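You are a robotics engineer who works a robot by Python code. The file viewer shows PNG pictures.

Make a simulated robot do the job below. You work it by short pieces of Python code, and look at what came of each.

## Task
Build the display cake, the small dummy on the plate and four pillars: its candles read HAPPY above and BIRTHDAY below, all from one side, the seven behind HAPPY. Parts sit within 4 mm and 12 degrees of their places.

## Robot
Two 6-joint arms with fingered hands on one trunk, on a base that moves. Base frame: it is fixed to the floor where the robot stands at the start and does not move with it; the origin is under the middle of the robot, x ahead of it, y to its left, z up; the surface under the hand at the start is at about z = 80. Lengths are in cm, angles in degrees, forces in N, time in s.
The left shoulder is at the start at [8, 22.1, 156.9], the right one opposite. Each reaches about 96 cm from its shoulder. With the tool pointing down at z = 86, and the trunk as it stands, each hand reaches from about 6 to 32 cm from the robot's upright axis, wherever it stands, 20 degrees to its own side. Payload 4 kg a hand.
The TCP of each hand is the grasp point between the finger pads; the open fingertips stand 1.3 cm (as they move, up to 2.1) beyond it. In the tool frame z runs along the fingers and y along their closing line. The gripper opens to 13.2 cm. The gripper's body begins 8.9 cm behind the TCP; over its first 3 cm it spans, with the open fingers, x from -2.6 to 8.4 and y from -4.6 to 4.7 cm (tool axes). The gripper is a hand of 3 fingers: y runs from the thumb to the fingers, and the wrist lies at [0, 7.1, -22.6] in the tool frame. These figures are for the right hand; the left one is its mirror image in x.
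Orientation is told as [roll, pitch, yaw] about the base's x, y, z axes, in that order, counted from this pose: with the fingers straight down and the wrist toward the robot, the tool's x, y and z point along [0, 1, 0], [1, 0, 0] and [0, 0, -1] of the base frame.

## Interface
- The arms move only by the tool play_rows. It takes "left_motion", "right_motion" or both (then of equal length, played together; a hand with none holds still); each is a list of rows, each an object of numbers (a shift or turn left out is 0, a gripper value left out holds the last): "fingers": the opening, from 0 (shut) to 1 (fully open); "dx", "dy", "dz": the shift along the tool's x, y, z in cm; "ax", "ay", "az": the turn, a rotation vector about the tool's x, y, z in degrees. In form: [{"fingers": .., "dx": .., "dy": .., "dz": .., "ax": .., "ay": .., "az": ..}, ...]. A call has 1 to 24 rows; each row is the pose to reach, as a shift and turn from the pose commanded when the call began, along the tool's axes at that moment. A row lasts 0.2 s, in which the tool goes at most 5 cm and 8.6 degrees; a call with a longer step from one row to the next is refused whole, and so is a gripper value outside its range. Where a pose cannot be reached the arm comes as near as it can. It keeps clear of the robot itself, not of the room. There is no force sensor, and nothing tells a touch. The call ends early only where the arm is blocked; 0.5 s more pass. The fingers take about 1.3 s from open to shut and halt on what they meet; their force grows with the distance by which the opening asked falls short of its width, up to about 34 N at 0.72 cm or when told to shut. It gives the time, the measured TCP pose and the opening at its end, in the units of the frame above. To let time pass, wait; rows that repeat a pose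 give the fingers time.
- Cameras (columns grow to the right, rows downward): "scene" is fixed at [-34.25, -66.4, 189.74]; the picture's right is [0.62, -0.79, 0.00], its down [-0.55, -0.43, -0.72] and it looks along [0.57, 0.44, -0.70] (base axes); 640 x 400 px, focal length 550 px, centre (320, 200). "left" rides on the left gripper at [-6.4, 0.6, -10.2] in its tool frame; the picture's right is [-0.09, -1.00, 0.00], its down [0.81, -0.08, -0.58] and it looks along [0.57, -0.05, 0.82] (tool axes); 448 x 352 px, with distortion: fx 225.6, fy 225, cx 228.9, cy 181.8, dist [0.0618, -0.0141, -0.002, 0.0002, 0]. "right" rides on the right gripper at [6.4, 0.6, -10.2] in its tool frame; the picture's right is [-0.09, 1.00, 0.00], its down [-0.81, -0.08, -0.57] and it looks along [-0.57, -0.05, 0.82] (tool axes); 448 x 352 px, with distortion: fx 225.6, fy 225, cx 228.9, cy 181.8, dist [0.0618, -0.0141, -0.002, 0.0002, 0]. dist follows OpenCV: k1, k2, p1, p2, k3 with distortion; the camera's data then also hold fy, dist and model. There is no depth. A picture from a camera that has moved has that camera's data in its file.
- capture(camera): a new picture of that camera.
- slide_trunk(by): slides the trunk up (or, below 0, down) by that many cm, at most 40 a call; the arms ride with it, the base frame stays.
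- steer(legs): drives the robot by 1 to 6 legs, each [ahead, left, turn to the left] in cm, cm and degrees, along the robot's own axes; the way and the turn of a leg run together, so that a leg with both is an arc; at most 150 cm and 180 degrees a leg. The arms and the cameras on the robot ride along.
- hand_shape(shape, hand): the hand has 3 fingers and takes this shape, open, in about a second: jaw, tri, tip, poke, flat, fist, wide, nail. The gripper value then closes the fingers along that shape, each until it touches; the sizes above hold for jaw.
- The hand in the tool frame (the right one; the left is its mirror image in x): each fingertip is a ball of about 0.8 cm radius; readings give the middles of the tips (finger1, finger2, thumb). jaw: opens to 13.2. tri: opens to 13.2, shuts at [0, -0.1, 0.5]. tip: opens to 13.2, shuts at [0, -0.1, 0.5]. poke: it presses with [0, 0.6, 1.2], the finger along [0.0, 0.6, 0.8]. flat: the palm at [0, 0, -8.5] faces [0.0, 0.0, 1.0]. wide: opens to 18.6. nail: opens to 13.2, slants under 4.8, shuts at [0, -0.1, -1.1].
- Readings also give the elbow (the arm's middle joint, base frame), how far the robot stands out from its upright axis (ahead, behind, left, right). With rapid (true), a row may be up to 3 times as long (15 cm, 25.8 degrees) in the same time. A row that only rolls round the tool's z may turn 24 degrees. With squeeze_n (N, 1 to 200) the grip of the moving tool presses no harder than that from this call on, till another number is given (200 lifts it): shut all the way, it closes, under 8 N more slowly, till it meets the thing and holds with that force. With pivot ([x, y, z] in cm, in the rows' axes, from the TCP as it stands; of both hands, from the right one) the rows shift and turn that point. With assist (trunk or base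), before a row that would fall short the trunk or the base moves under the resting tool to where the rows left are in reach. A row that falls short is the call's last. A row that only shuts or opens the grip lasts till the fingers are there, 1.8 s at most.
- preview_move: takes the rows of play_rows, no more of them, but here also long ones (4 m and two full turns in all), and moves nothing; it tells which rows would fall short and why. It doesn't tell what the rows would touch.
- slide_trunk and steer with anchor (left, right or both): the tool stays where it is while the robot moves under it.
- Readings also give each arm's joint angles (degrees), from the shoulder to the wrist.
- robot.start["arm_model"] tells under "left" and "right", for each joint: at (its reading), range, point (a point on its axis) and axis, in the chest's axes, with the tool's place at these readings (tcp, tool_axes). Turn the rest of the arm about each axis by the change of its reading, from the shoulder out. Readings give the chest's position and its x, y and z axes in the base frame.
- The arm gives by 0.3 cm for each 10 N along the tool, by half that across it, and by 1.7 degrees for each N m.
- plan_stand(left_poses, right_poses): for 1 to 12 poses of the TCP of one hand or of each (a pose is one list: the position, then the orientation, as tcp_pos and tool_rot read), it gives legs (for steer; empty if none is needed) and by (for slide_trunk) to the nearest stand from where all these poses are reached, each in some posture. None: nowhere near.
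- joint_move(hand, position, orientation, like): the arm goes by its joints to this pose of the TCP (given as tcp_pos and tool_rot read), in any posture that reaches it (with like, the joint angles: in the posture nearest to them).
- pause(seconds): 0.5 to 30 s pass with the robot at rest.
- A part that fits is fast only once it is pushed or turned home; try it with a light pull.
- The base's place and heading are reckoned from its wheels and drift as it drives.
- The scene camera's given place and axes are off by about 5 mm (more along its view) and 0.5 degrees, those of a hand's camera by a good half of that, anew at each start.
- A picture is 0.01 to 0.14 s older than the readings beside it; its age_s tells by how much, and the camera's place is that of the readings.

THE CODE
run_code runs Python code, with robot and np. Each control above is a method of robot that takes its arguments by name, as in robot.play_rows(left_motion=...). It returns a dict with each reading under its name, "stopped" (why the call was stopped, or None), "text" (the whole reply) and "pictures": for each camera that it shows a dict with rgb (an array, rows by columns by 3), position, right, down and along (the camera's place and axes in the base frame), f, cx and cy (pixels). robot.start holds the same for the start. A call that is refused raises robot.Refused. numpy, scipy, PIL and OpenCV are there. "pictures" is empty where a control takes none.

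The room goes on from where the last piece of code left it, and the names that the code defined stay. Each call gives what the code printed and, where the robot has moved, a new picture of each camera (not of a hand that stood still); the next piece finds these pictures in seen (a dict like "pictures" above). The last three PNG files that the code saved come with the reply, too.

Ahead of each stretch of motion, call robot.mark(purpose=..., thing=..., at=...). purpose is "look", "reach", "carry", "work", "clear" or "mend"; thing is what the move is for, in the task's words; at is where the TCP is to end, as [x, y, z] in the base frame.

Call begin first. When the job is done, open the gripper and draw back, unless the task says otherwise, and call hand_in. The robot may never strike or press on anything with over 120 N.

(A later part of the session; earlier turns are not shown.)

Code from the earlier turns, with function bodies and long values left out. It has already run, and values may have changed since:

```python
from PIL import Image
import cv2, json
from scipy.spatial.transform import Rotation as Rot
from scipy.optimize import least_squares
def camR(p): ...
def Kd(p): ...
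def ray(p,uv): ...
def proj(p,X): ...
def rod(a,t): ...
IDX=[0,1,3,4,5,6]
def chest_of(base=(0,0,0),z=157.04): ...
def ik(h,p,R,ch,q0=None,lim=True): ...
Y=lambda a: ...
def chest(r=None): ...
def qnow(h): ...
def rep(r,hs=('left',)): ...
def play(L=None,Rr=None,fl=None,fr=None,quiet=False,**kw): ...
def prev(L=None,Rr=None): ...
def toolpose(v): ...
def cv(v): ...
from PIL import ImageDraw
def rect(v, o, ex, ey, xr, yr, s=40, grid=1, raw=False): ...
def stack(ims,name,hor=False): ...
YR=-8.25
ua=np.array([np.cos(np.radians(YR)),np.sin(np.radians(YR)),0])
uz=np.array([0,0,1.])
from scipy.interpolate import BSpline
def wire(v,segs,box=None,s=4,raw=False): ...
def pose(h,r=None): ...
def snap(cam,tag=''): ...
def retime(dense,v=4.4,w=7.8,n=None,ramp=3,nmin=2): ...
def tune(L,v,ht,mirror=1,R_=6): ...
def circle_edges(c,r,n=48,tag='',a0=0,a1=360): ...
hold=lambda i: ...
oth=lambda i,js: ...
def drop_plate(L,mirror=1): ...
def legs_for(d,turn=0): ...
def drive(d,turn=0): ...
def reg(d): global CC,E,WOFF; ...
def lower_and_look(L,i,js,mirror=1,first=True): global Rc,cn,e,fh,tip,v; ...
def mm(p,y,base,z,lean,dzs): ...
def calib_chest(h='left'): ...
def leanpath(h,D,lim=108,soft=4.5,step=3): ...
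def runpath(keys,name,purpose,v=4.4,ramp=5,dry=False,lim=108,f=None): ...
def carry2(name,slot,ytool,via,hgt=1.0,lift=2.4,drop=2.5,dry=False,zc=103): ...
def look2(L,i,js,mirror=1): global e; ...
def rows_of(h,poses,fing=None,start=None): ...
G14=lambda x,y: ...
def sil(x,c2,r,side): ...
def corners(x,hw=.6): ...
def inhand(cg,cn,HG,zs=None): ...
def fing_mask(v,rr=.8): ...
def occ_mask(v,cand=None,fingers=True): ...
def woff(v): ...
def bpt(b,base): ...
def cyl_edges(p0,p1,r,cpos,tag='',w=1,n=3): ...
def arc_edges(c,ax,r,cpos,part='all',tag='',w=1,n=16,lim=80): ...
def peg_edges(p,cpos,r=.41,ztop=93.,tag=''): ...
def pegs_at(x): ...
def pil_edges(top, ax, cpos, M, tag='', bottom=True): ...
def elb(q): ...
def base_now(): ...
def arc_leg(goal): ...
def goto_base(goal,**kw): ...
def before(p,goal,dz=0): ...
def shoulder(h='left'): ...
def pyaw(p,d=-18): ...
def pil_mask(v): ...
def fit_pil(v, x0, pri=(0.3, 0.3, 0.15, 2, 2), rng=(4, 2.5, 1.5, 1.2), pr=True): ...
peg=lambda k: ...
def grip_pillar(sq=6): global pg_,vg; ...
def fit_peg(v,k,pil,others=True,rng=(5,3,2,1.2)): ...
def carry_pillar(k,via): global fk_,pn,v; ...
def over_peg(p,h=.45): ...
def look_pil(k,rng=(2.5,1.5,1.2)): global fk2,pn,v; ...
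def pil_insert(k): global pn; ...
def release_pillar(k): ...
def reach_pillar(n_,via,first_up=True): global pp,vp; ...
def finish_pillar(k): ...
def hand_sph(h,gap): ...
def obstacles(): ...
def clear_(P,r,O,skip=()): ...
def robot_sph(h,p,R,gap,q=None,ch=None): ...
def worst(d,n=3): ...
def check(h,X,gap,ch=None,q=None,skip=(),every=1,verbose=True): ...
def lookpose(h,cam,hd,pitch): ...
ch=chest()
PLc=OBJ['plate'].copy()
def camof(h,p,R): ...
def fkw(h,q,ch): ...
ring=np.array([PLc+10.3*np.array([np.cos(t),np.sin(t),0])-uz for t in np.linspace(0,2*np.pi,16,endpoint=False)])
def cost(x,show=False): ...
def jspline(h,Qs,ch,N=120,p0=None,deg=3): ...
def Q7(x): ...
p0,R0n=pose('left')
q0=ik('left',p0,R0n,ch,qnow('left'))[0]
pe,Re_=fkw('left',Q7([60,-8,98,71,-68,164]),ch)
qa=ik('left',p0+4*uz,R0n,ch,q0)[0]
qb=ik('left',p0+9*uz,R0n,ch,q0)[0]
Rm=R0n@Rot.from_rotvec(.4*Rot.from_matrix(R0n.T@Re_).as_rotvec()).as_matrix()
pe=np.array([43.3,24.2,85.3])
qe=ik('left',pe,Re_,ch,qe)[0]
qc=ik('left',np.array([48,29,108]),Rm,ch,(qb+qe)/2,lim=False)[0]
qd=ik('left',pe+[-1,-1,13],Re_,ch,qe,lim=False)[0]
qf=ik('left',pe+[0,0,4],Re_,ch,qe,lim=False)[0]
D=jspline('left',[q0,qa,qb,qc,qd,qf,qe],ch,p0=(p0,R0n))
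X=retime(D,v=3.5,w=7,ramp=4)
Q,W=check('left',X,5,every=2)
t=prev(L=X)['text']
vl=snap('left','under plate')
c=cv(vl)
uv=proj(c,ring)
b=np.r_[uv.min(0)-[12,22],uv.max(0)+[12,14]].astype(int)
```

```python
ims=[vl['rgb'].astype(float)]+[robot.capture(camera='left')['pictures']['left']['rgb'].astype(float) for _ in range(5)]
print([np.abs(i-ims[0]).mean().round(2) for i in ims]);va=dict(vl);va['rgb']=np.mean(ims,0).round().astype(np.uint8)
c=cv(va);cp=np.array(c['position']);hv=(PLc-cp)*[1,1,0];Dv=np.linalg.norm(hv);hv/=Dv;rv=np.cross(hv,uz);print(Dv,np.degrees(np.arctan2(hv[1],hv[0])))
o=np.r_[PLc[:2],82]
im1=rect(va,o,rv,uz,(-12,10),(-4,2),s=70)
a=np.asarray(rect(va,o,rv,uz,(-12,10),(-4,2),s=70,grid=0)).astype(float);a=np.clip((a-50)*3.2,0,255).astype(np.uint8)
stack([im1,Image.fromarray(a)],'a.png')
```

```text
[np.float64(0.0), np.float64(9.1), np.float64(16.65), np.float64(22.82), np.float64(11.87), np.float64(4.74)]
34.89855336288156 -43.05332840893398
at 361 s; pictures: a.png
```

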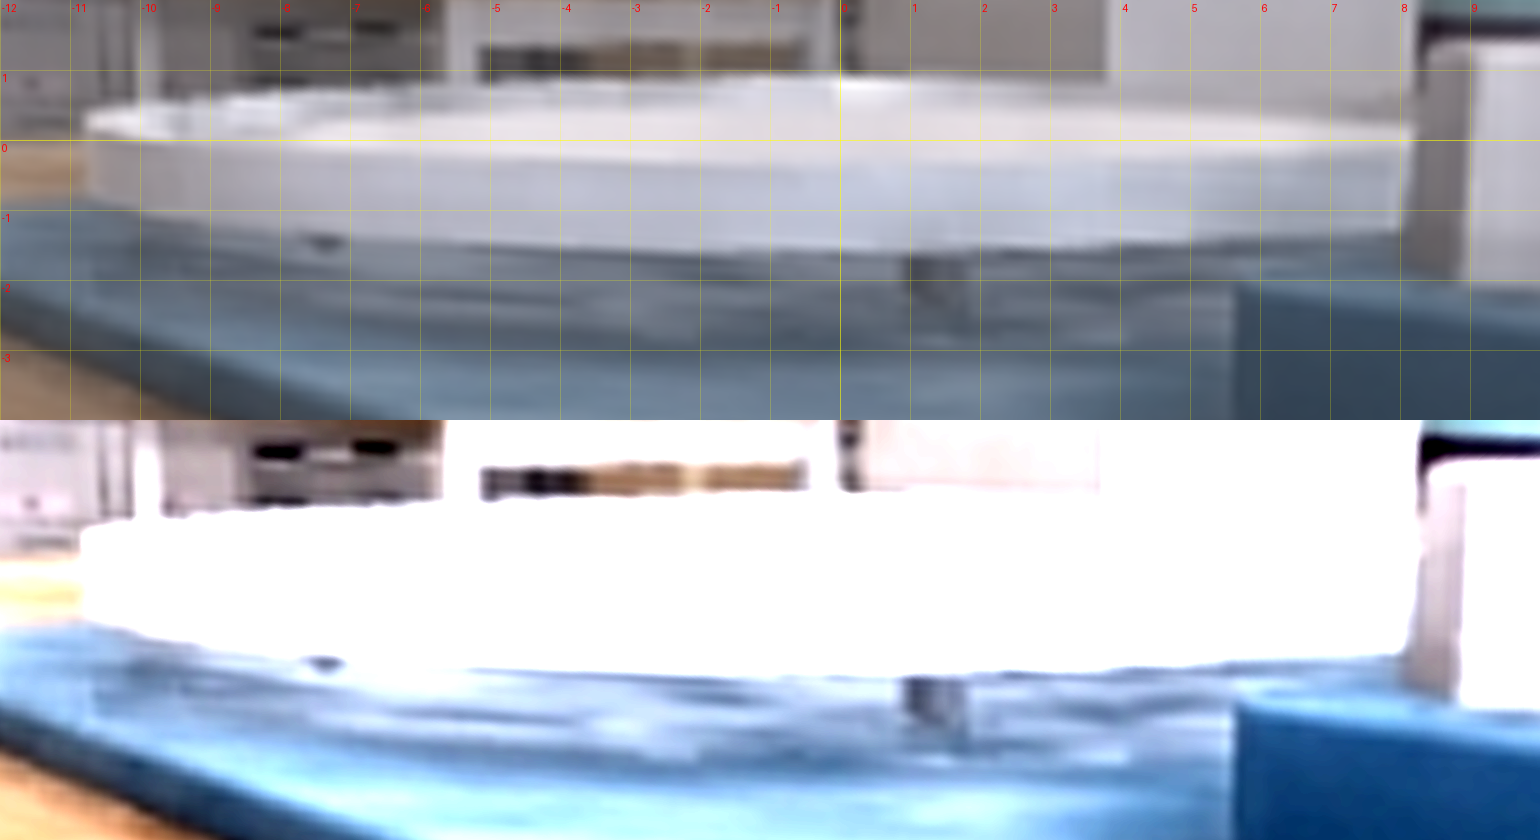

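```python
g=np.asarray(rect(va,o,rv,uz,(-12,10),(-4,2),s=100,grid=0)).astype(float);xs=-12+np.arange(g.shape[1])/100;zs=2-np.arange(g.shape[0])/100
def prof(z0,z1,x0,x1): return xs[(xs>x0)&(xs<x1)],g[(zs>z0)&(zs<z1)][:,(xs>x0)&(xs<x1)].mean(0)
x_,p_=prof(-2.2,-1.85,.2,2.6);print(np.c_[x_,p_,p_[:,2]-p_[:,0]][::10].round(1))
x_,p_=prof(-.6,-.2,-11.4,-10.1);print(np.c_[x_,p_,p_[:,2]-p_[:,0]][::10].round(1))
for xa in(-3,-1.5,2.5):
    col=g[:,(xs>xa-.4)&(xs<xa+.4)].mean(1);print(xa,np.c_[zs,col[:,0],col[:,2]][80:180:7].round(2).T)
```

```text
[[  0.2 111.  117.9 131.9  20.9]
 [  0.3 110.6 117.6 131.6  21. ]
 [  0.4 110.  117.  131.3  21.4]
 [  0.5 110.1 117.6 131.7  21.6]
 [  0.6 111.5 118.7 132.2  20.7]
 [  0.7 113.5 119.9 133.1  19.6]
 [  0.8 106.6 112.1 124.5  17.8]
 [  0.9  91.7  96.2 107.3  15.6]
 [  1.   77.1  80.8  90.2  13.1]
 [  1.1  72.1  75.2  83.8  11.7]
 [  1.2  76.5  79.2  88.   11.5]
 [  1.3  82.2  85.3  94.8  12.6]
 [  1.4  87.7  91.4 101.4  13.7]
 [  1.5  89.9  94.1 104.4  14.5]
 [  1.6  88.4  92.6 103.6  15.2]
 [  1.7  90.9  95.6 107.1  16.2]
 [  1.8  99.4 105.2 117.9  18.4]
 [  1.9 107.9 114.9 128.3  20.4]
 [  2.  108.3 115.8 129.2  20.9]
 [  2.1 105.9 113.7 127.3  21.4]
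 [  2.2 104.4 112.3 126.6  22.1]
 [  2.3 105.1 112.6 126.7  21.6]
 [  2.4 105.2 112.8 126.9  21.7]
 [  2.5 104.6 112.4 126.5  21.9]]
[[-11.4 159.8 134.8 116.2 -43.7]
 [-11.3 160.1 134.8 116.3 -43.8]
 [-11.2 160.4 134.8 116.4 -43.9]
 [-11.1 159.7 134.6 116.2 -43.5]
 [-11.  158.3 134.  117.2 -41.1]
 [-10.9 157.2 135.5 121.6 -35.6]
 [-10.8 160.2 142.3 133.  -27.1]
 [-10.7 163.8 149.8 145.6 -18.2]
 [-10.6 158.8 147.4 146.4 -12.4]
 [-10.5 154.4 144.4 145.6  -8.8]
 [-10.4 152.  143.  145.2  -6.8]
 [-10.3 150.7 143.2 145.6  -5.1]
 [-10.2 150.4 143.2 146.4  -3.9]]
-3 [[  1.2    1.13   1.06   0.99   0.92   0.85   0.78   0.71   0.64   0.57   0.5    0.43   0.36   0.29   0.22]
 [102.29 100.04 102.03 102.51 120.9  159.   191.44 193.85 186.86 190.75 199.99 214.24 226.54 232.61 232.  ]
 [ 81.59  78.58  82.92  87.06 111.58 155.62 193.63 200.13 194.61 198.77 206.15 218.08 228.15 232.66 231.1 ]]
-1.5 [[  1.2    1.13   1.06   0.99   0.92   0.85   0.78   0.71   0.64   0.57   0.5    0.43   0.36   0.29   0.22]
 [104.44 102.24 102.34 126.09 160.72 193.46 204.8  211.48 211.19 212.11 215.   218.91 222.05 224.62 225.41]
 [ 83.34  82.16  85.67 115.97 156.47 196.18 211.84 221.53 221.73 221.66 222.9  224.01 224.62 225.13 224.87]]
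2.5 [[  1.2    1.13   1.06   0.99   0.92   0.85   0.78   0.71   0.64   0.57   0.5    0.43   0.36   0.29   0.22]
 [134.67 131.73 131.66 133.66 142.27 161.38 180.3  189.43 187.22 192.47 199.91 211.19 220.25 227.16 227.97]
 [127.39 125.39 127.14 131.08 141.73 163.56 184.28 194.87 192.96 197.78 204.08 213.56 221.05 226.58 226.66]]
at 361 s; pictures: none, as the robot has not moved
```

```python
def dirv(a): return np.array([np.cos(np.radians(a)),np.sin(np.radians(a)),0])
def famB(h,C,gam,zc,rad,gap=6,tilt=12,lean=8):
    # two fingertips outside the wall at radius rad (ball centres), thumb above the inside
    a=gam if h=='left' else gam+180;out=dirv(a);R=Y(a);s=1 if h=='left' else -1
    R=rod(np.cross(uz,out),tilt)@R;R=rod(dirv(gam),-lean)@R
    tip=np.r_[C[:2],zc]+out*rad;return tip-R@[0,gap/2+.8,.5],R
QB={'left':Q7([0,30,70,40,-95,70]),'right':Q7([0,30,70,-40,-95,-70])}
T=famB('left',PLc,90,81.95,11);print(T)
for h in('left','right'):
    for q_ in ([0,30,70,40,-95,70],[0,30,70,-40,-95,-70],[0,30,70,-40,-95,120],[0,30,70,40,-95,-120]):
        bs=np.r_[(PLc-60*ua)[:2],YR];ch_=chest_of(bs,145);q,e=ik(h,*famB(h,PLc,81.75,81.95,11),ch_,Q7(q_),lim=False);print(h,q[IDX].round(0),round(e,2))
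print(qnow('right'))
```

```text
(array([61.52, 17.31, 83.22]), array([[-0.99,  0.03,  0.14],
       [ 0.  ,  0.98, -0.21],
       [-0.14, -0.21, -0.97]]))
left [ -4.  18.  66.  53. -79.  82.] 0.0
left [ -4.  18.  66.  53. -79.  82.] 0.0
left [ -4.  18.  66.  53. -79.  82.] 0.0
left [  -4.   18.   66.   53.  -79. -278.] 0.0
right [ -4.  18.  67.  53. -79.  82.] 0.0
right [ -4.  18.  67.  53. -79.  82.] 0.0
right [ -4.  18.  67.  53. -79.  82.] 0.0
right [  -4.   18.   67.   53.  -79. -278.] 0.0
[ 65.8  21.8   0.   91.5  15.3 -71.1 150.1]
at 361 s; pictures: none, as the robot has not moved
```

```python
FEET=146.0;QB={h:Q7([0,20,70,50,-80,80]) for h in('left','right')};ch=chest()
for gam in(60,70,80,90,100,110):
  for lean in(0,8):
    s=''
    for h in('left','right'):
        T=famB(h,PLc,gam,81.95,11.6,6,12,lean);Q,W=check(h,[T],6,q=QB[h],skip=('plate','table'),verbose=False);e=ik(h,*T,ch,Q[0],lim=False)[1];s+=' | %s e%.1f %s'%(Q[0][IDX].round(0).astype(int),e,worst(W,2))
    print(gam,lean,s)
```

```text
60 0  | [  20   57   12   35 -108   43] e0.0 board 6.9 cake 7.0 | [-36  23  73  28 -51 143] e0.0 dummy 3.3 seven1 4.1
60 8  | [  22   44   37   41 -115   44] e0.0 pil2 5.4 cake 6.3 | [-39  21  76  20 -47 145] e0.0 dummy 3.8 1 4.8
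70 0  | [  22   42   40   43 -114   58] e0.0 pil2 5.4 cake 5.7 | [-33  27  67  38 -56 129] e0.0 seven1 1.6 dummy 2.5
70 8  | [  24   36   51   46 -114   55] e0.0 pil2 3.8 cake 5.3 | [-35  23  72  32 -52 128] e0.0 dummy 2.7 seven1 3.7
80 0  | [  24   35   53   47 -112   69] e0.0 pil2 4.0 cake 5.0 | [-30  31  59  45 -62 115] e0.0 seven1 0.1 seven-1 1.3
80 8  | [  25   29   62   50 -111   65] e0.0 pil2 3.7 L7 4.7 | [-32  27  66  41 -58 114] e0.0 seven1 1.1 dummy 2.4
90 0  | [  25   28   64   51 -109   78] e0.0 pil2 4.0 L7 4.8 | [-29  38  48  50 -68 103] e0.0 seven1 0.1 seven-1 0.6
90 8  | [  27   23   72   52 -107   74] e0.0 L7 3.9 cake 4.9 | [-30  32  58  48 -65 101] e0.0 seven1 -0.2 seven-1 0.8
100 0  | [  26   22   73   52 -104   87] e0.0 L7 4.1 cake 4.9 | [-28  49  27  54 -71  88] e0.0 seven-1 1.5 seven1 1.6
100 8  | [  27   17   80   53 -101   82] e0.0 L7 3.1 cake 5.0 | [-28  39  46  52 -70  89] e0.0 seven1 -0.0 seven-1 0.3
110 0  | [ 27  17  82  53 -98  95] e0.0 L7 3.3 cake 5.2 | [-27  57  12  55 -71  74] e1.6 seven-1 3.2 seven1 3.4
110 8  | [ 27  12  88  53 -94  90] e0.0 L7 3.3 cake 5.6 | [-27  52  21  55 -72  72] e0.0 seven-1 1.4 seven1 1.7
at 361 s; pictures: none, as the robot has not moved
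```

```python
print(base_now())
for bs,z in[(base_now(),137.1),(base_now(),141),((2.5,0,-3.6),137.1),((3.5,10,-6),137.1),((3.5,10,-6),141),((4.5,18,-8),137.1)]:
  ch_=chest_of(bs,z);print('base',np.round(bs,1),z)
  for gam in(66,74,82):
    s=''
    for h,lean in(('left',0),('right',13)):
        T=famB(h,PLc,gam,82.0,11.6,6.5,9,lean);Q,W=check(h,[T],6.5,ch=ch_,q=QB[h],skip=('plate','table'),verbose=False);e=ik(h,*T,ch_,Q[0],lim=False)[1];s+=' | %s e%.1f %s'%(Q[0][IDX].round(0).astype(int),e,worst(W,2))
    print(gam,s)
```

```text
[  0.66 -12.65  -3.56]
base [  0.7 -12.7  -3.6] 137.1
66  | [  20   42   41   39 -114   56] e0.0 board 6.4 cake 6.4 | [-39  22  74  20 -49 137] e0.0 dummy 3.6 1 5.2
74  | [  22   37   51   43 -113   64] e0.0 cake 5.6 board 5.7 | [-37  24  71  29 -53 124] e0.0 dummy 2.9 seven1 4.6
82  | [  23   32   59   46 -111   72] e0.0 cake 5.2 board 5.3 | [-34  26  67  36 -57 113] e0.0 seven1 2.5 dummy 2.8
base [  0.7 -12.7  -3.6] 141
66  | [  20   48   24   36 -105   48] e0.0 board 6.4 cake 6.4 | [-39  23  66  22 -43 134] e0.0 dummy 3.6 D0 6.1
74  | [  22   39   40   41 -107   58] e0.0 cake 5.6 board 5.7 | [-37  25  64  32 -47 120] e0.0 dummy 2.9 seven1 4.6
82  | [  23   33   50   44 -106   67] e0.0 cake 5.2 board 5.3 | [-34  27  60  39 -52 108] e0.0 seven1 2.5 dummy 2.8
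base [ 2.5  0.  -3.6] 137.1
66  | [   9   32   59   46 -112   71] e0.0 L7 6.3 board 6.4 | [-27  10  92  28 -59 127] e0.0 dummy 3.6 1 5.6
74  | [  10   28   67   48 -109   78] e0.0 L7 5.1 cake 5.6 | [-25  12  89  35 -64 116] e0.0 dummy 2.9 seven1 4.6
82  | [  11   23   73   49 -106   85] e0.0 L7 4.4 cake 5.2 | [-22  15  85  41 -69 106] e0.0 seven1 2.5 dummy 2.8
base [ 3.5 10.  -6. ] 137.1
66  | [   1   28   65   48 -107   80] e0.0 L7 4.1 L6 5.4 | [-17   5  97  35 -66 116] e0.0 dummy 3.6 D0 6.1
74  | [   2   24   72   49 -103   87] e0.0 L7 3.2 L6 4.4 | [-15   8  94  41 -72 106] e0.0 dummy 2.9 seven1 4.6
82  | [  2  20  79  50 -99  94] e0.0 L7 2.8 L6 4.0 | [-13  11  90  45 -78  98] e0.0 seven1 2.5 dummy 2.8
base [ 3.5 10.  -6. ] 141
66  | [   1   29   58   47 -102   75] e0.0 L7 6.0 board 6.4 | [-17   5  91  37 -61 111] e0.0 dummy 3.6 D0 6.1
74  | [  2  24  65  48 -99  82] e0.0 L7 4.9 cake 5.6 | [-15   8  88  43 -67 102] e0.0 dummy 2.9 seven1 4.6
82  | [  2  20  72  49 -95  89] e0.0 L7 4.2 cake 5.2 | [-13  11  83  46 -73  94] e0.0 seven1 2.5 dummy 2.8
base [ 4.5 18.  -8. ] 137.1
66  | [  -5   27   67   49 -101   86] e0.0 L7 3.0 L6 3.5 | [ -8   4  99  41 -73 107] e0.0 dummy 3.6 D0 6.1
74  | [ -4  23  74  49 -97  93] e0.0 L7 2.4 L6 2.8 | [ -6   7  95  45 -79  99] e0.0 dummy 2.9 seven1 4.6
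82  | [ -5  18  80  49 -92 100] e0.0 L7 1.9 L6 2.2 | [ -5  10  91  48 -85  92] e0.0 seven1 2.5 dummy 2.8
at 361 s; pictures: none, as the robot has not moved
```

```python
GAM=79.;GB=6.5;TB=9;LB={'left':0,'right':12}
def plate_pose(h,C,zc,rad,gam=None): return famB(h,C,GAM if gam is None else gam,zc,rad,GB,TB,LB[h])
def slerp(Ra,Rb,u): return Ra@Rot.from_rotvec(u*Rot.from_matrix(Ra.T@Rb).as_rotvec()).as_matrix()
def ikc(h,p,R,ch,q,j6=109,j7=165):
    q=ik(h,np.array(p,float),R,ch,q,lim=False)[0]
    if abs(q[5])>j6 or abs(q[6])>j7:
        q[5]=np.clip(q[5],-j6,j6);q[6]=np.clip(q[6],-j7,j7)
        def f(x):
            z=q.copy();z[[0,1,3]]=x;return fkw(h,z,ch)[0]-p
        q[[0,1,3]]=least_squares(f,q[[0,1,3]],bounds=([-150,-100,12],[150,150,160])).x
    return q
def both(DL,DR,**k):
    n=max(len(retime(DL,**k)),len(retime(DR,**k)));return retime(DL,n=n,**k),retime(DR,n=n,**k)
def hands_gap(XL,XR,g):
    o=[]
    for a,b in zip(XL,XR):
        P1,r1=robot_sph('left',*a,g);P2,r2=robot_sph('right',*b,g);o.append((np.linalg.norm(P1[:,None]-P2,axis=2)-r1[:,None]-r2).min())
    return np.array(o)
def plan_plate(dz):
    c_,Rc_=chest();ch=(c_+dz*uz,Rc_);out=[]
    for h in('left','right'):
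        p0,R0n=pose(h);p0=p0+dz*uz;q0=ik(h,p0,R0n,ch,qnow(h))[0];pe,Re=plate_pose(h,PLc,83.0,11.07+.8);qe=ik(h,pe,Re,ch,QB[h])[0]
        if h=='left':
            qa=ikc(h,p0+[0,-1,7],R0n,ch,q0);qm=q0*.55+qe*.45;qb=ikc(h,[47,19,102],fkw(h,qm,ch)[1],ch,qm);qm=q0*.15+qe*.85;qc=ikc(h,[59,15,98],fkw(h,qm,ch)[1],ch,qm);Qs=[q0,qa,qb,qc,ikc(h,pe+5*uz,Re,ch,qe),qe]
        else:
            Qs=[q0]
            for u,p in((.1,[36,-82,103]),(.45,[54,-48,108]),(.8,[52,-14,107]),(1,[56,3,102]),(1,pe+8*uz)):
                qm=q0+(qe-q0)*u;Qs.append(ikc(h,p,fkw(h,qm,ch)[1],ch,qm))
            Qs.append(qe)
        out.append(jspline(h,Qs,ch,p0=(p0,R0n)))
    return ch,out
ch4,(DL,DR)=plan_plate(4);XL,XR=both(DL,DR,v=4.6,w=8,ramp=5);print(len(XL))
for h,X in(('left',XL),('right',XR)): Q,W=check(h,X,6.5,ch=ch4,every=3);print(worst(W,8))
print(hands_gap(XL,XR,6.5).round(1))
```

```text
31
0 [43.3 24.3 89.6] [ 64. -11. 100.  72. -72. 162.] e0.00 el [  6.  19. -38.] L6 4.6 L7 4.9 cake 5.2
3 [43.7 23.5 93.3] [ 62. -10. 108.  69. -75. 162.] e0.00 el [  6.  20. -38.] L7 4.9 L6 5.1 L5 5.6
6 [44.7 22.  96.6] [ 56.  -6. 113.  67. -83. 160.] e0.00 el [  7.  22. -38.] L6 3.8 L5 4.5 L7 6.2
9 [46.  20.7 98.2] [ 50.  -1. 114.  64. -90. 154.] e0.00 el [  9.  24. -38.] L6 5.1 L7 5.5 4 6.4
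12 [47.7 19.9 99. ] [ 44.   4. 113.  62. -97. 147.] e0.00 el [ 12.  27. -37.] L7 6.6 4 6.7 L6 6.9
15 [50.3 19.1 99.1] [  38.    9.  110.   60. -103.  138.] e0.00 el [ 15.  28. -36.] 4 7.1 L7 8.4 pil0 9.9
18 [53.7 18.3 98.4] [  32.   14.  104.   58. -106.  125.] e0.00 el [ 18.  29. -35.] L7 8.2 4 8.3 cake 10.6
21 [57.6 17.6 96.5] [  28.   18.   96.   55. -108.  109.] e0.00 el [ 21.  29. -34.] cake 9.0 L7 9.4 4 10.8
24 [61.4 17.5 92.7] [  24.   23.   84.   50. -109.   89.] e0.00 el [ 24.  29. -33.] cake 7.5 plate 8.2 table 10.0
27 [63.5 17.9 86.3] [  23.   31.   60.   45. -108.   69.] e0.00 el [ 28.  31. -30.] plate 2.4 table 3.8 cake 5.1
30 [63.2 17.7 84.1] [  23.   35.   48.   43. -108.   65.] e0.00 el [ 30.  32. -28.] plate 0.8 table 1.5 cake 5.1
plate 0.8 table 1.5 L6 3.8 L5 4.5 L7 4.9 cake 5.0 fh0 5.4 board 5.6
0 [ 30.6 -89.8  96.3] [ 65.  22.  92.  15. -72. 151.] e0.00 el [ 15. -38. -33.] table 13.8 fh8 29.6 bh8 31.5
3 [ 34.9 -85.5  99.5] [ 60.  21.  99.  16. -78. 150.] e0.00 el [ 16. -37. -34.] table 17.1 fh8 28.2 bh8 30.1
6 [ 43.2 -76.  103.3] [ 48.  19. 109.  17. -85. 150.] e0.00 el [ 18. -34. -34.] table 20.1 fh8 25.4 bh8 27.2
9 [ 50.3 -64.5 105.4] [ 33.  17. 115.  17. -90. 151.] e0.00 el [ 20. -30. -35.] table 19.5 fh8 22.7 bh8 24.6
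12 [ 54.9 -51.6 106.7] [ 18.  16. 120.  18. -92. 151.] e0.00 el [ 21. -26. -35.] table 19.1 fh8 20.6 1 22.4
15 [ 56.7 -38.1 107.2] [  3.  15. 122.  18. -93. 151.] e0.00 el [ 21. -23. -35.] D4 16.1 D3 17.9 table 18.9
18 [ 56.2 -24.4 107. ] [-13.  15. 121.  18. -91. 149.] e0.00 el [ 21. -19. -35.] seven-1 9.6 seven1 10.5 D3 11.7
21 [ 55.3 -10.8 105.4] [-27.  18. 114.  21. -86. 144.] e0.00 el [ 21. -15. -34.] seven1 6.4 seven-1 7.2 D0 8.8
24 [57.5  0.9 99.5] [-35.  24.  92.  27. -74. 132.] e0.00 el [ 23. -11. -33.] seven1 6.8 seven-1 8.8 D0 9.9
27 [60.   2.5 88.2] [-35.  26.  70.  34. -58. 118.] e0.00 el [ 24. -11. -32.] plate 3.6 dummy 4.2 table 5.3
30 [60.   2.2 84.1] [-35.  26.  63.  37. -52. 113.] e0.00 el [ 24. -11. -32.] plate 0.8 table 1.2 dummy 2.5
plate 0.8 table 1.2 dummy 2.5 seven1 3.5 seven-1 5.4 D0 6.0 D1 6.9 1 7.5
[101.5 100.7  99.3  97.2  94.5  91.5  88.4  85.4  82.4  79.3  75.5  70.9  66.3  61.7  56.7  51.5  46.1  40.4  35.   29.7  24.5  19.5  14.7  10.4   6.9   5.3
   4.9   5.2   5.2   5.3   5.3]
at 361 s; pictures: none, as the robot has not moved
```

```python
robot.mark(purpose='reach',thing='plate',at=list(XL[-1][0]))
rep(robot.slide_trunk(by=4),('left','right'))
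ch4,(DL,DR)=plan_plate(0);XL,XR=both(DL,DR,v=4.6,w=8,ramp=5)
t=prev(L=XL,Rr=XR)['text'];print(t[:400])
if t.startswith('every row'):
    n=len(XL);play(L=XL,Rr=XR,fl=list(np.linspace(5,GB,n)),fr=list(np.r_[np.linspace(13.2,GB,12),[GB]*(n-12)]),squeeze_n=200)
    va_=snap('left','pre plate');vb_=snap('right','pre plate');print(toolpose(va_)[0]-XL[-1][0],toolpose(vb_)[0]-XR[-1][0])
```

```text
t361.9 stop=None trunk 141.3 | l [43.4, 24.31, 89.38] [61.4, 5.8, -145.6] gap 4.94 q [65, -11, 0, 100, 72, -73, 161] | r [30.5, -89.97, 95.95] [7.0, 4.2, 138.8] gap 13.17 q [66, 22, 0, 92, 15, -71, 150]
every row is in reach
left fingertips at the last pose, as now bent (base frame): [[64.9, 20.6, 83.1], [62.5, 21.0, 83.1], [62.4, 14.3, 84.2]]
right fingertips at the last pose, as now bent (base frame): [[60.0, -5.3, 82.8], [57.7, -4.9, 82.3], [61.1, 9.4, 84.9]]
t370.6 stop=None trunk 141.3 | l [63.08, 17.66, 84.05] [0.1, 9.4, 79.0] gap 6.40 q [23, 33, 0, 52, 44, -109, 66] | r [59.92, 2.17, 84.1] [12.2, 9.0, -98.9] gap 6.41 q [-35, 24, 0, 66, 36, -53, 114]
[-0.17 -0.08 -0.12] [-0.03  0.05 -0.05]
at 371 s; pictures: scene, right, left
```

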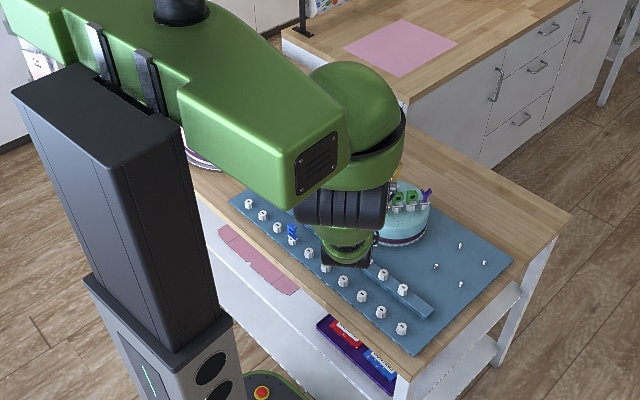

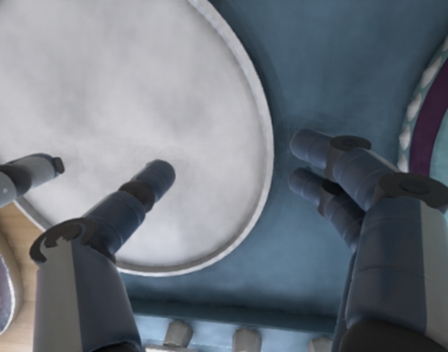

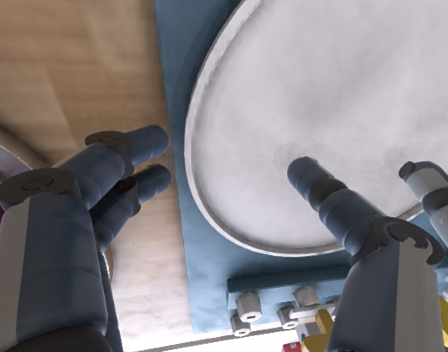

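```python
from scipy.ndimage import map_coordinates
def hmask(v,other=None,grow=1.25):
    c=cv(v);m=Image.new('L',(448,352),0);d=ImageDraw.Draw(m)
    for w in [v]+([other] if other is not None else []):
        p,R=toolpose(w);S=hand_sph(w['cam'],w['gap']);S=S[:21] if w is v else S;P=p+S[:,:3]@R.T
        for a,b,ra,rb in zip(P,P[1:],S[:,3],S[1:,3]):
            for u in (np.linspace(0,1,4) if np.linalg.norm(a-b)<3 else [0]):
                q=a+(b-a)*u;zc=(q-c['position'])@np.array(c['along'])
                if zc<1.5: continue
                uv=proj(c,q)[0];r=grow*225*(ra+(rb-ra)*u)/zc+2
                if np.abs(uv).max()<2000: d.ellipse([uv[0]-r,uv[1]-r,uv[0]+r,uv[1]+r],fill=1)
    return np.array(m)>0
def rim_pts(v,C,Rr,other=None,rng=.45,sign=-1,n=240,thr=10):
    c=cv(v);mk=hmask(v,other);g=v['rgb'].astype(float);g=g[...,0];out=[];cp=np.array(c['position'])
    for t in np.linspace(0,360,n,endpoint=False):
        u=dirv(t);s=np.arange(-rng,rng+.001,.02);P=C+(Rr+s)[:,None]*u
        if ((P[0]-cp)@np.array(c['along']))<3 or (cp-C-Rr*u)@u>0: continue
        uv=proj(c,P)
        if uv.min()<4 or uv[:,0].max()>443 or uv[:,1].max()>347 or mk[uv[:,1].round().astype(int),uv[:,0].round().astype(int)].any(): continue
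        px=np.linalg.norm(uv[-1]-uv[0])/(len(s)-1);k=max(1,int(round(.7/px)))
        if 2*k+3>len(s): continue
        pr=map_coordinates(g,[uv[:,1],uv[:,0]],order=1);gr=sign*(pr[2*k:]-pr[:-2*k]);j=np.argmax(gr)
        if gr[j]<thr or j in(0,len(gr)-1): continue
        w=np.clip(gr-.6*gr[j],0,None)*(np.abs(np.arange(len(gr))-j)<=2*k);jj=(w*np.arange(len(gr))).sum()/w.sum()+k
        out.append([np.interp(jj,np.arange(len(s)),uv[:,0]),np.interp(jj,np.arange(len(s)),uv[:,1])])
    return np.array(out)
def fit_rim(vs,C,Rr=10.27,pri=(1,1,.3,.001),others=None,show=None,rngs=(.6,.3),tilt=0):
    x=np.r_[C,Rr,0,0];x0=x.copy();pr=np.r_[pri,[tilt or 1e-5]*2]
    for rg in rngs:
        obs=[]
        for i,v in enumerate(vs):
            U=rim_pts(v,x[:3],x[3],others[i] if others else None,rg);c=cv(v);obs.append((np.array(c['position']),np.array([ray(c,u)[1] for u in U]),U))
        def f(x):
            o=[];nn=np.r_[np.radians(x[4:]),1]
            for cp,dv,U in obs:
                t=((x[:3]-cp)@nn)/(dv@nn);P=cp+dv*t[:,None]-x[:3];rr=np.linalg.norm(P,axis=1);e=rr-x[3];u=P/rr[:,None]
                tg=np.cross(nn,u);m=np.cross(dv,tg);m/=np.linalg.norm(m,axis=1)[:,None];o.append(e*np.abs((m*u).sum(1))/t*225)
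            return np.r_[np.concatenate(o),(x-x0)/pr]
        r=least_squares(f,x,loss='cauchy',f_scale=.5,x_scale=np.minimum(pr,.1));x=r.x
    print('rim',x.round(2),'n',[len(o[2]) for o in obs],'med %.2f'%np.median(np.abs(r.fun[:-6])))
    if show:
        ims=[]
        for v,o in zip(vs,obs):
            im=wire(v,[(np.array([x[:3]+x[3]*dirv(t) for t in range(0,361,4)]),(255,0,0))],s=2);d=ImageDraw.Draw(im)
            for u in o[2]: q=(u+.5)*2-.5;d.ellipse([q[0]-1,q[1]-1,q[0]+1,q[1]+1],fill=(0,255,0))
            ims.append(im)
        stack(ims,show,True)
    return x
fit_rim([va_],PLc,others=[vb_]);fit_rim([vb_],PLc,others=[va_]);xr=fit_rim([va_,vb_],PLc,pri=(1,1,.3,.2),others=[vb_,va_],show='a.png');print(PLc)
```

```text
Traceback (most recent call last):
  File "code102", line 49, in <module>
    fit_rim([va_],PLc,others=[vb_]);fit_rim([vb_],PLc,others=[va_]);xr=fit_rim([va_,vb_],PLc,pri=(1,1,.3,.2),others=[vb_,va_],show='a.png');print(PLc)
    ~~~~~~~^^^^^^^^^^^^^^^^^^^^^^^^
  File "code102", line 39, in fit_rim
    r=least_squares(f,x,loss='cauchy',f_scale=.5,x_scale=np.minimum(pr,.1));x=r.x
  File "code102", line 36, in f
    t=((x[:3]-cp)@nn)/(dv@nn);P=cp+dv*t[:,None]-x[:3];rr=np.linalg.norm(P,axis=1);e=rr-x[3];u=P/rr[:,None]
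                       ~~^~~
ValueError: matmul: Input operand 1 has a mismatch in its core dimension 0, with gufunc signature (n?,k),(k,m?)->(n?,m?) (size 3 is different from 0)
at 371 s; pictures: none, as the robot has not moved
```

```python
def hmask(v,other=None,grow=1.15):
    c=cv(v);cp=np.array(c['position'])
    if 'RAYS' not in globals():
        K,d=Kd(c);uu,vv=np.meshgrid(np.arange(448.),np.arange(352.));n_=cv2.undistortPoints(np.c_[uu.ravel(),vv.ravel()][:,None],K,d)[:,0];r_=np.c_[n_,np.ones(len(n_))];globals()['RAYS']=r_/np.linalg.norm(r_,axis=1)[:,None]
    Dv=RAYS@camR(c).T;m=np.zeros(len(Dv),bool)
    for w in [v]+([other] if other is not None else []):
        p,R=toolpose(w);S=hand_sph(w['cam'],w['gap']);S=S[:21] if w is v else S;P=p+S[:,:3]@R.T
        for a,b,ra,rb in zip(P,P[1:],S[:,3],S[1:,3]):
            for u in (np.linspace(0,1,3) if np.linalg.norm(a-b)<3 else [0]):
                q=a+(b-a)*u-cp;L_=np.linalg.norm(q);m|=(Dv@q/L_)>np.cos(np.arcsin(min(.99,grow*(ra+(rb-ra)*u)/L_))+.008)
    return m.reshape(352,448)
stack([Image.fromarray((v['rgb']*(1-.5*hmask(v,o_)[...,None]*np.array([0,1,1]))).astype(np.uint8)) for v,o_ in((va_,vb_),(vb_,va_))],'b.png',True)
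fit_rim([va_],PLc,others=[vb_]);fit_rim([vb_],PLc,others=[va_]);xr=fit_rim([va_,vb_],PLc,pri=(1,1,.3,.2),others=[vb_,va_],show='a.png');print(PLc)
```

```text
rim [61.77  9.78 82.51 10.27  0.   -0.  ] n [66] med 0.07
rim [61.89  9.99 82.51 10.27 -0.   -0.  ] n [68] med 0.05
rim [61.91  9.88 82.66 10.16 -0.   -0.  ] n [64, 68] med 0.09
[61.69  9.92 82.55]
at 371 s; pictures: b.png, a.png
```

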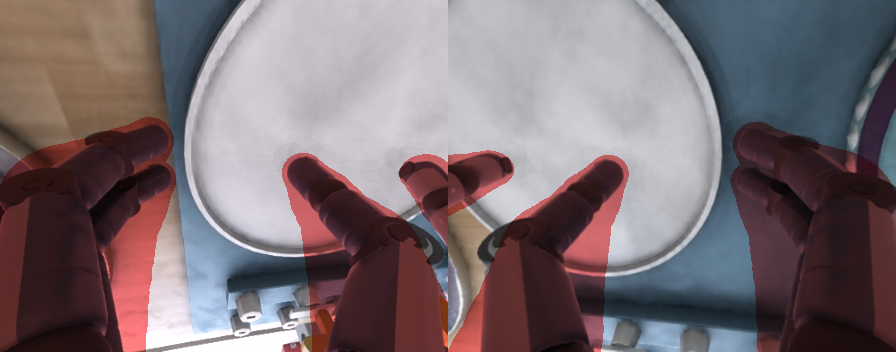

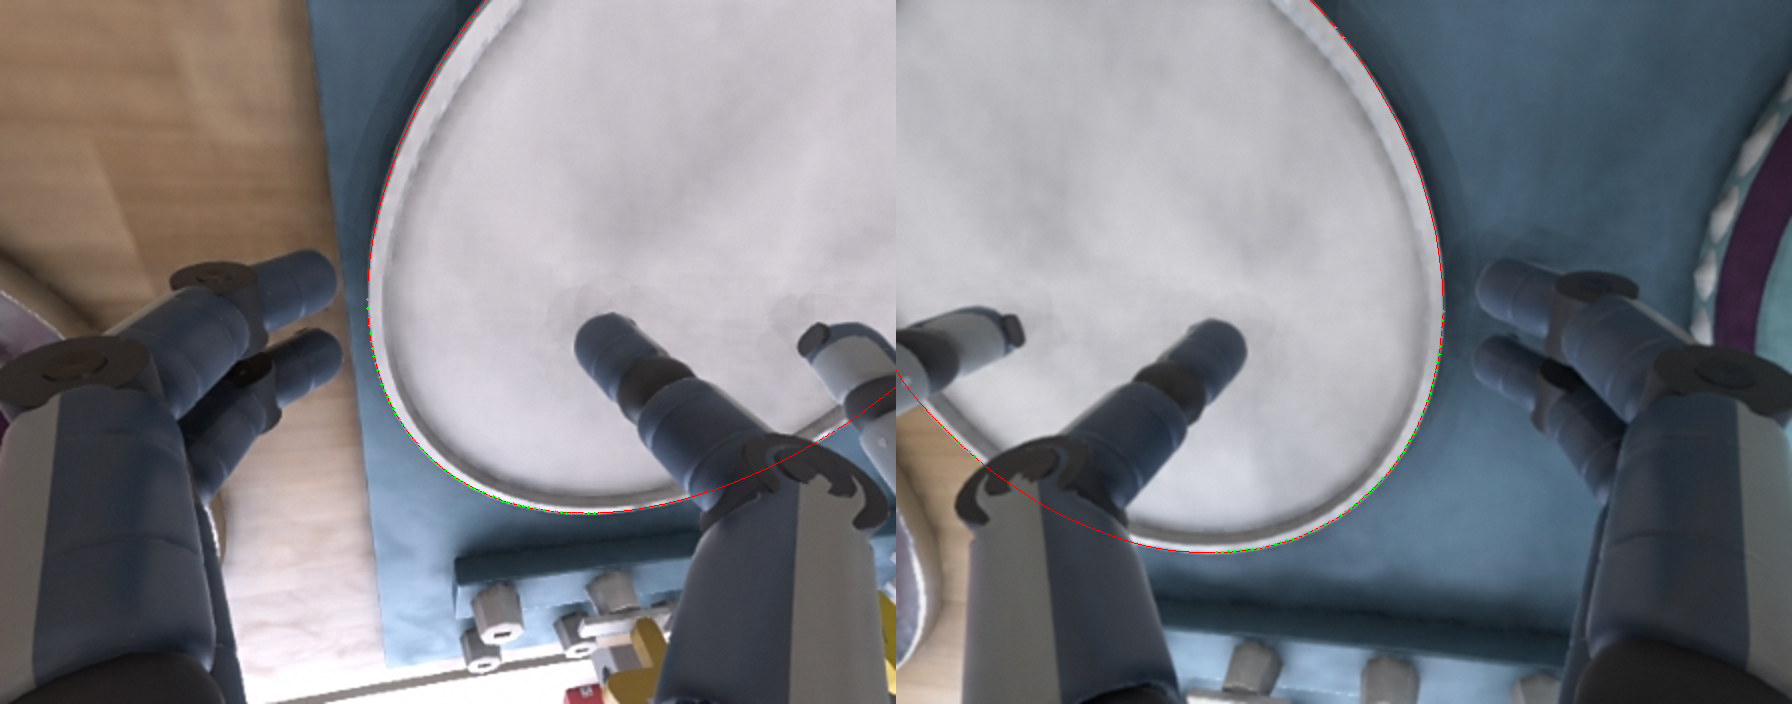

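```python
def rim_pts(v,C,Rr,other=None,rng=.45,sign=-1,n=240,thr=10,wall=.96):
    c=cv(v);mk=hmask(v,other);g=v['rgb'].astype(float);g=g[...,0];out=[];cp=np.array(c['position'])
    for t in np.linspace(0,360,n,endpoint=False):
        u=dirv(t);s=np.arange(-rng,rng+.001,.02);dz=-wall if (cp-C-Rr*u)@u>0 else 0;P=C+dz*uz+(Rr+s)[:,None]*u
        if ((P[0]-cp)@np.array(c['along']))<3: continue
        uv=proj(c,P)
        if uv.min()<4 or uv[:,0].max()>443 or uv[:,1].max()>347 or mk[uv[:,1].round().astype(int),uv[:,0].round().astype(int)].any(): continue
        px=np.linalg.norm(uv[-1]-uv[0])/(len(s)-1);k=max(1,int(round(.7/px)))
        if 2*k+3>len(s): continue
        pr=map_coordinates(g,[uv[:,1],uv[:,0]],order=1);gr=pr[2*k:]-pr[:-2*k];gr=sign*gr if sign else np.abs(gr);j=np.argmax(gr)
        if gr[j]<thr or j in(0,len(gr)-1): continue
        w=np.clip(gr-.6*gr[j],0,None)*(np.abs(np.arange(len(gr))-j)<=2*k);jj=(w*np.arange(len(gr))).sum()/w.sum()+k
        out.append([np.interp(jj,np.arange(len(s)),uv[:,0]),np.interp(jj,np.arange(len(s)),uv[:,1]),dz])
    return np.array(out)
def fit_rim(vs,C,Rr=10.22,pri=(1,1,.3,.001),others=None,show=None,rngs=(.6,.3),tilt=0,**kw):
    x=np.r_[C,Rr,0,0];x0=x.copy();pr=np.r_[pri,[tilt or 1e-5]*2]
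    for rg in rngs:
        obs=[]
        for i,v in enumerate(vs):
            U=rim_pts(v,x[:3],x[3],others[i] if others else None,rg,**kw);c=cv(v);obs.append((np.array(c['position']),np.array([ray(c,u[:2])[1] for u in U]),U))
        def f(x):
            o=[];nn=np.r_[np.radians(x[4:]),1]
            for cp,dv,U in obs:
                t=((x[:3]-cp)@nn+U[:,2])/(dv@nn);P=cp+dv*t[:,None]-x[:3]-U[:,2:]*nn;rr=np.linalg.norm(P,axis=1);e=rr-x[3];u=P/rr[:,None]
                tg=np.cross(nn,u);m=np.cross(dv,tg);m/=np.linalg.norm(m,axis=1)[:,None];o.append(e*np.abs((m*u).sum(1))/t*225)
            return np.r_[np.concatenate(o),(x-x0)/pr]
        r=least_squares(f,x,loss='cauchy',f_scale=.5,x_scale=np.minimum(pr,.1));x=r.x
    print('rim',x.round(2),'n',[len(o[2]) for o in obs],'med %.2f'%np.median(np.abs(r.fun[:-6])))
    if show:
        ims=[]
        for v,o in zip(vs,obs):
            im=wire(v,[(np.array([x[:3]+x[3]*dirv(t) for t in range(0,361,4)]),(255,0,0))],s=2);d=ImageDraw.Draw(im)
            for u in o[2]: q=(u[:2]+.5)*2-.5;d.ellipse([q[0]-1,q[1]-1,q[0]+1,q[1]+1],fill=(0,255,0))
            ims.append(im)
        stack(ims,show,True)
    return x
xl=fit_rim([va_],PLc,others=[vb_]);xr=fit_rim([vb_],PLc,others=[va_]);xb=fit_rim([va_,vb_],PLc,pri=(1,1,.3,.2),others=[vb_,va_])
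ok=np.abs(xl[:3]-xr[:3]).max()<.3
if ok:
    PL0=(xl[:3]+xr[:3])/2;FEET=146.15;seq=[(82.7,11.7),(82.25,11.5),(82.05,11.25),(82.03,11.0),(82.03,10.75),(82.03,10.55),(82.03,10.4),(82.03,10.4)]
    XL=[plate_pose('left',PL0,*s) for s in seq];XR=[plate_pose('right',PL0,*s) for s in seq]
    robot.mark(purpose='reach',thing='plate',at=list(XL[-1][0]));play(L=XL,Rr=XR)
    va2=snap('left','plate held');vb2=snap('right','plate held')
    for v_,X in((va2,XL),(vb2,XR)):
        p,R=toolpose(v_);print('lag in tool',(p-X[-1][0])@R,'rot',np.degrees(Rot.from_matrix(X[-1][1].T@R).as_rotvec()),v_['tips'].tolist(),'tips world',(p+v_['tips']@R.T).round(2).tolist())
    fit_rim([va2],PL0,others=[vb2]);fit_rim([vb2],PL0,others=[va2])
```

```text
rim [61.51  9.85 82.32 10.22  0.    0.  ] n [87] med 0.20
rim [61.88  9.95 82.56 10.22 -0.   -0.  ] n [94] med 0.08
rim [61.88  9.88 82.66 10.14 -0.   -0.  ] n [88, 94] med 0.16
at 371 s; pictures: none, as the robot has not moved
```

```python
xl=fit_rim([va_],PLc,others=[vb_],wall=0);xr=fit_rim([vb_],PLc,others=[va_],wall=0);xb=fit_rim([va_,vb_],PLc,pri=(1,1,.3,.2),others=[vb_,va_],wall=0)
ok=np.abs(xl[:3]-xr[:3]).max()<.25
if ok:
    PL0=(xl[:3]+xr[:3])/2;FEET=146.15;seq=[(82.7,11.7),(82.25,11.5),(82.05,11.25),(82.03,11.0),(82.03,10.75),(82.03,10.55),(82.03,10.4),(82.03,10.4)]
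    XL=[plate_pose('left',PL0,*s) for s in seq];XR=[plate_pose('right',PL0,*s) for s in seq]
    robot.mark(purpose='reach',thing='plate',at=list(XL[-1][0]));play(L=XL,Rr=XR)
    va2=snap('left','plate held');vb2=snap('right','plate held')
    for v_,X in((va2,XL),(vb2,XR)):
        p,R=toolpose(v_);print('lag in tool',(p-X[-1][0])@R,'rot',np.degrees(Rot.from_matrix(X[-1][1].T@R).as_rotvec()),v_['tips'].tolist(),'tips world',(p+v_['tips']@R.T).round(2).tolist())
    fit_rim([va2],PL0,others=[vb2],wall=0);fit_rim([vb2],PL0,others=[va2],wall=0)
```

```text
rim [61.77  9.83 82.54 10.22  0.    0.  ] n [90] med 0.12
rim [61.91  9.93 82.58 10.22  0.   -0.  ] n [94] med 0.06
rim [61.91  9.87 82.67 10.16 -0.   -0.  ] n [88, 94] med 0.13
t372.7 stop=None trunk 141.3 | l [63.06, 16.43, 83.36] [-0.1, 9.0, 78.8] gap 6.72 q [21, 32, 0, 53, 44, -108, 66] | r [60.28, 3.41, 83.22] [12.0, 8.7, -99.0] gap 6.63 q [-36, 27, 0, 61, 37, -50, 113]
lag in tool [ 0.04  0.12 -0.21] rot [-0.06 -0.12  0.11] [[-1.18, 4.25, 0.6], [1.2, 4.39, 0.67], [-0.01, -4.16, 0.45]] tips world [[65.01, 20.19, 82.09], [62.7, 20.78, 82.0], [62.26, 12.29, 83.54]]
lag in tool [ 0.06  0.16 -0.07] rot [-0.1  -0.09 -0.05] [[1.27, 4.34, 0.47], [-1.21, 4.23, 0.41], [-0.04, -4.1, 0.4]] tips world [[61.04, -1.03, 82.34], [58.66, -0.47, 81.91], [61.08, 7.45, 83.42]]
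rim [61.72  9.87 82.58 10.22  0.    0.  ] n [71] med 0.09
rim [61.89  9.84 82.65 10.22  0.   -0.  ] n [70] med 0.05
at 373 s; pictures: scene, right, left
```

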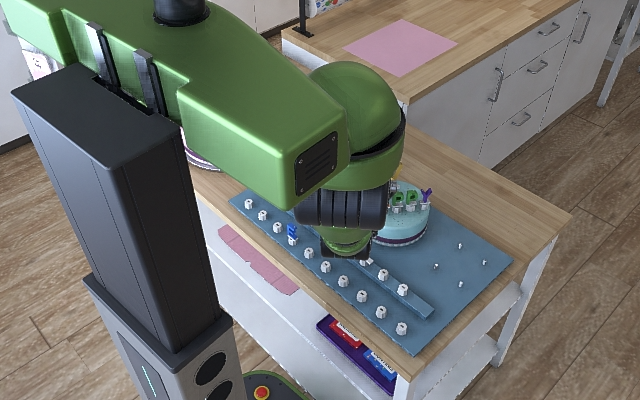

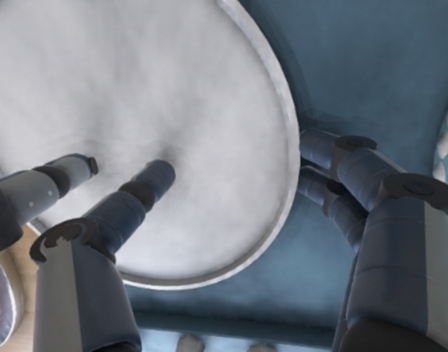

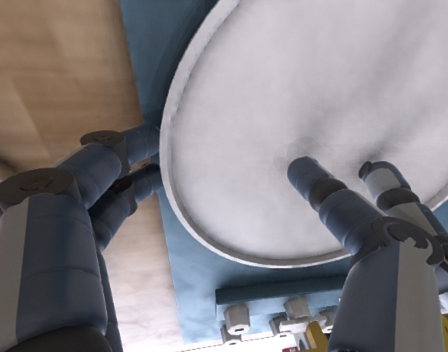

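```python
def dual_poses(steps,C):
    # steps: list of (shift, rotvec deg) about C, in the base frame
    out=[]
    for h in('left','right'):
        p,R=pose(h);X=[]
        for d,rv in steps:
            M=Rot.from_rotvec(np.radians(rv)).as_matrix();X.append((C+M@(p-C)+np.array(d),M@R))
        out.append(X)
    return out
def ease(n): k=np.arange(n)+.5;w=np.minimum(1,np.minimum(k,n-k)/min(3,n/2));return np.cumsum(w)/w.sum()
def dual(d,rv=(0,0,0),C=None,n=4,**kw):
    XL,XR=dual_poses([(np.array(d)*u,np.array(rv)*u) for u in ease(n)],C);return play(L=XL,Rr=XR,**kw)
def inhand(v,x): p,R=toolpose(v);return (x[:3]-p)@R
def plate_now(guess,tag,show='a.png',**kw):
    global va_,vb_,xl,xr
    va_=snap('left',tag);vb_=snap('right',tag)
    xl=fit_rim([va_],guess,others=[vb_],wall=0,**kw);xr=fit_rim([vb_],guess,others=[va_],wall=0,**kw);xb=fit_rim([va_,vb_],guess,others=[vb_,va_],wall=0,tilt=2,show=show,**kw)
    print('in hand',inhand(va_,xl),inhand(vb_,xr),'tips',va_['tips'][:2,1],vb_['tips'][:2,1]);return (xl[:3]+xr[:3])/2
x1=fit_rim([va2],PL0,others=[vb2],wall=0);x2=fit_rim([vb2],PL0,others=[va2],wall=0);IH={'left':inhand(va2,x1),'right':inhand(vb2,x2)};print(IH)
def axis_ang(a,b):
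    t=[(toolpose(v)[0]+toolpose(v)[1]@np.array([0,4.3,.5])) for v in(a,b)];d=t[0]-t[1];return np.degrees(np.arctan2(d[1],d[0])),np.degrees(np.arctan2(d[2],np.hypot(*d[:2]))),np.linalg.norm(d)
AX0=axis_ang(va2,vb2);print(AX0)
robot.mark(purpose='carry',thing='plate',at=list(pose('left')[0]+2.2*uz))
dual([0,0,2.2],C=PL0,n=5)
PLn=plate_now(PL0+2.2*uz,'plate lifted');print(axis_ang(va_,vb_))
```

```text
rim [61.72  9.87 82.58 10.22  0.    0.  ] n [71] med 0.09
rim [61.89  9.84 82.65 10.22  0.   -0.  ] n [70] med 0.05
{'left': array([ 0.06, -6.46,  1.79]), 'right': array([ 0.13, -6.44,  1.59])}
(np.float64(79.25489389931313), np.float64(0.32265893889682445), np.float64(21.612868760975672))
t374.3 stop=None trunk 141.3 | l [63.2, 16.41, 85.51] [0.0, 9.0, 78.9] gap 6.55 q [22, 32, 0, 58, 45, -111, 69] | r [60.27, 3.29, 84.97] [11.9, 8.6, -99.1] gap 6.45 q [-36, 26, 0, 65, 35, -53, 116]
rim [61.87  9.79 84.76 10.22  0.   -0.  ] n [70] med 0.07
rim [61.89  9.86 84.67 10.22  0.   -0.  ] n [73] med 0.13
rim [61.82  9.82 84.51 10.22  0.64 -0.86] n [39, 67] med 0.07
in hand [-0.02 -6.57  1.69] [ 0.2  -6.66  1.44] tips [4.06 4.03] [4.02 4.01]
(np.float64(79.03606648302035), np.float64(0.9072288406457851), np.float64(21.82322000673951))
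at 374 s; pictures: scene, right, left, a.png
```

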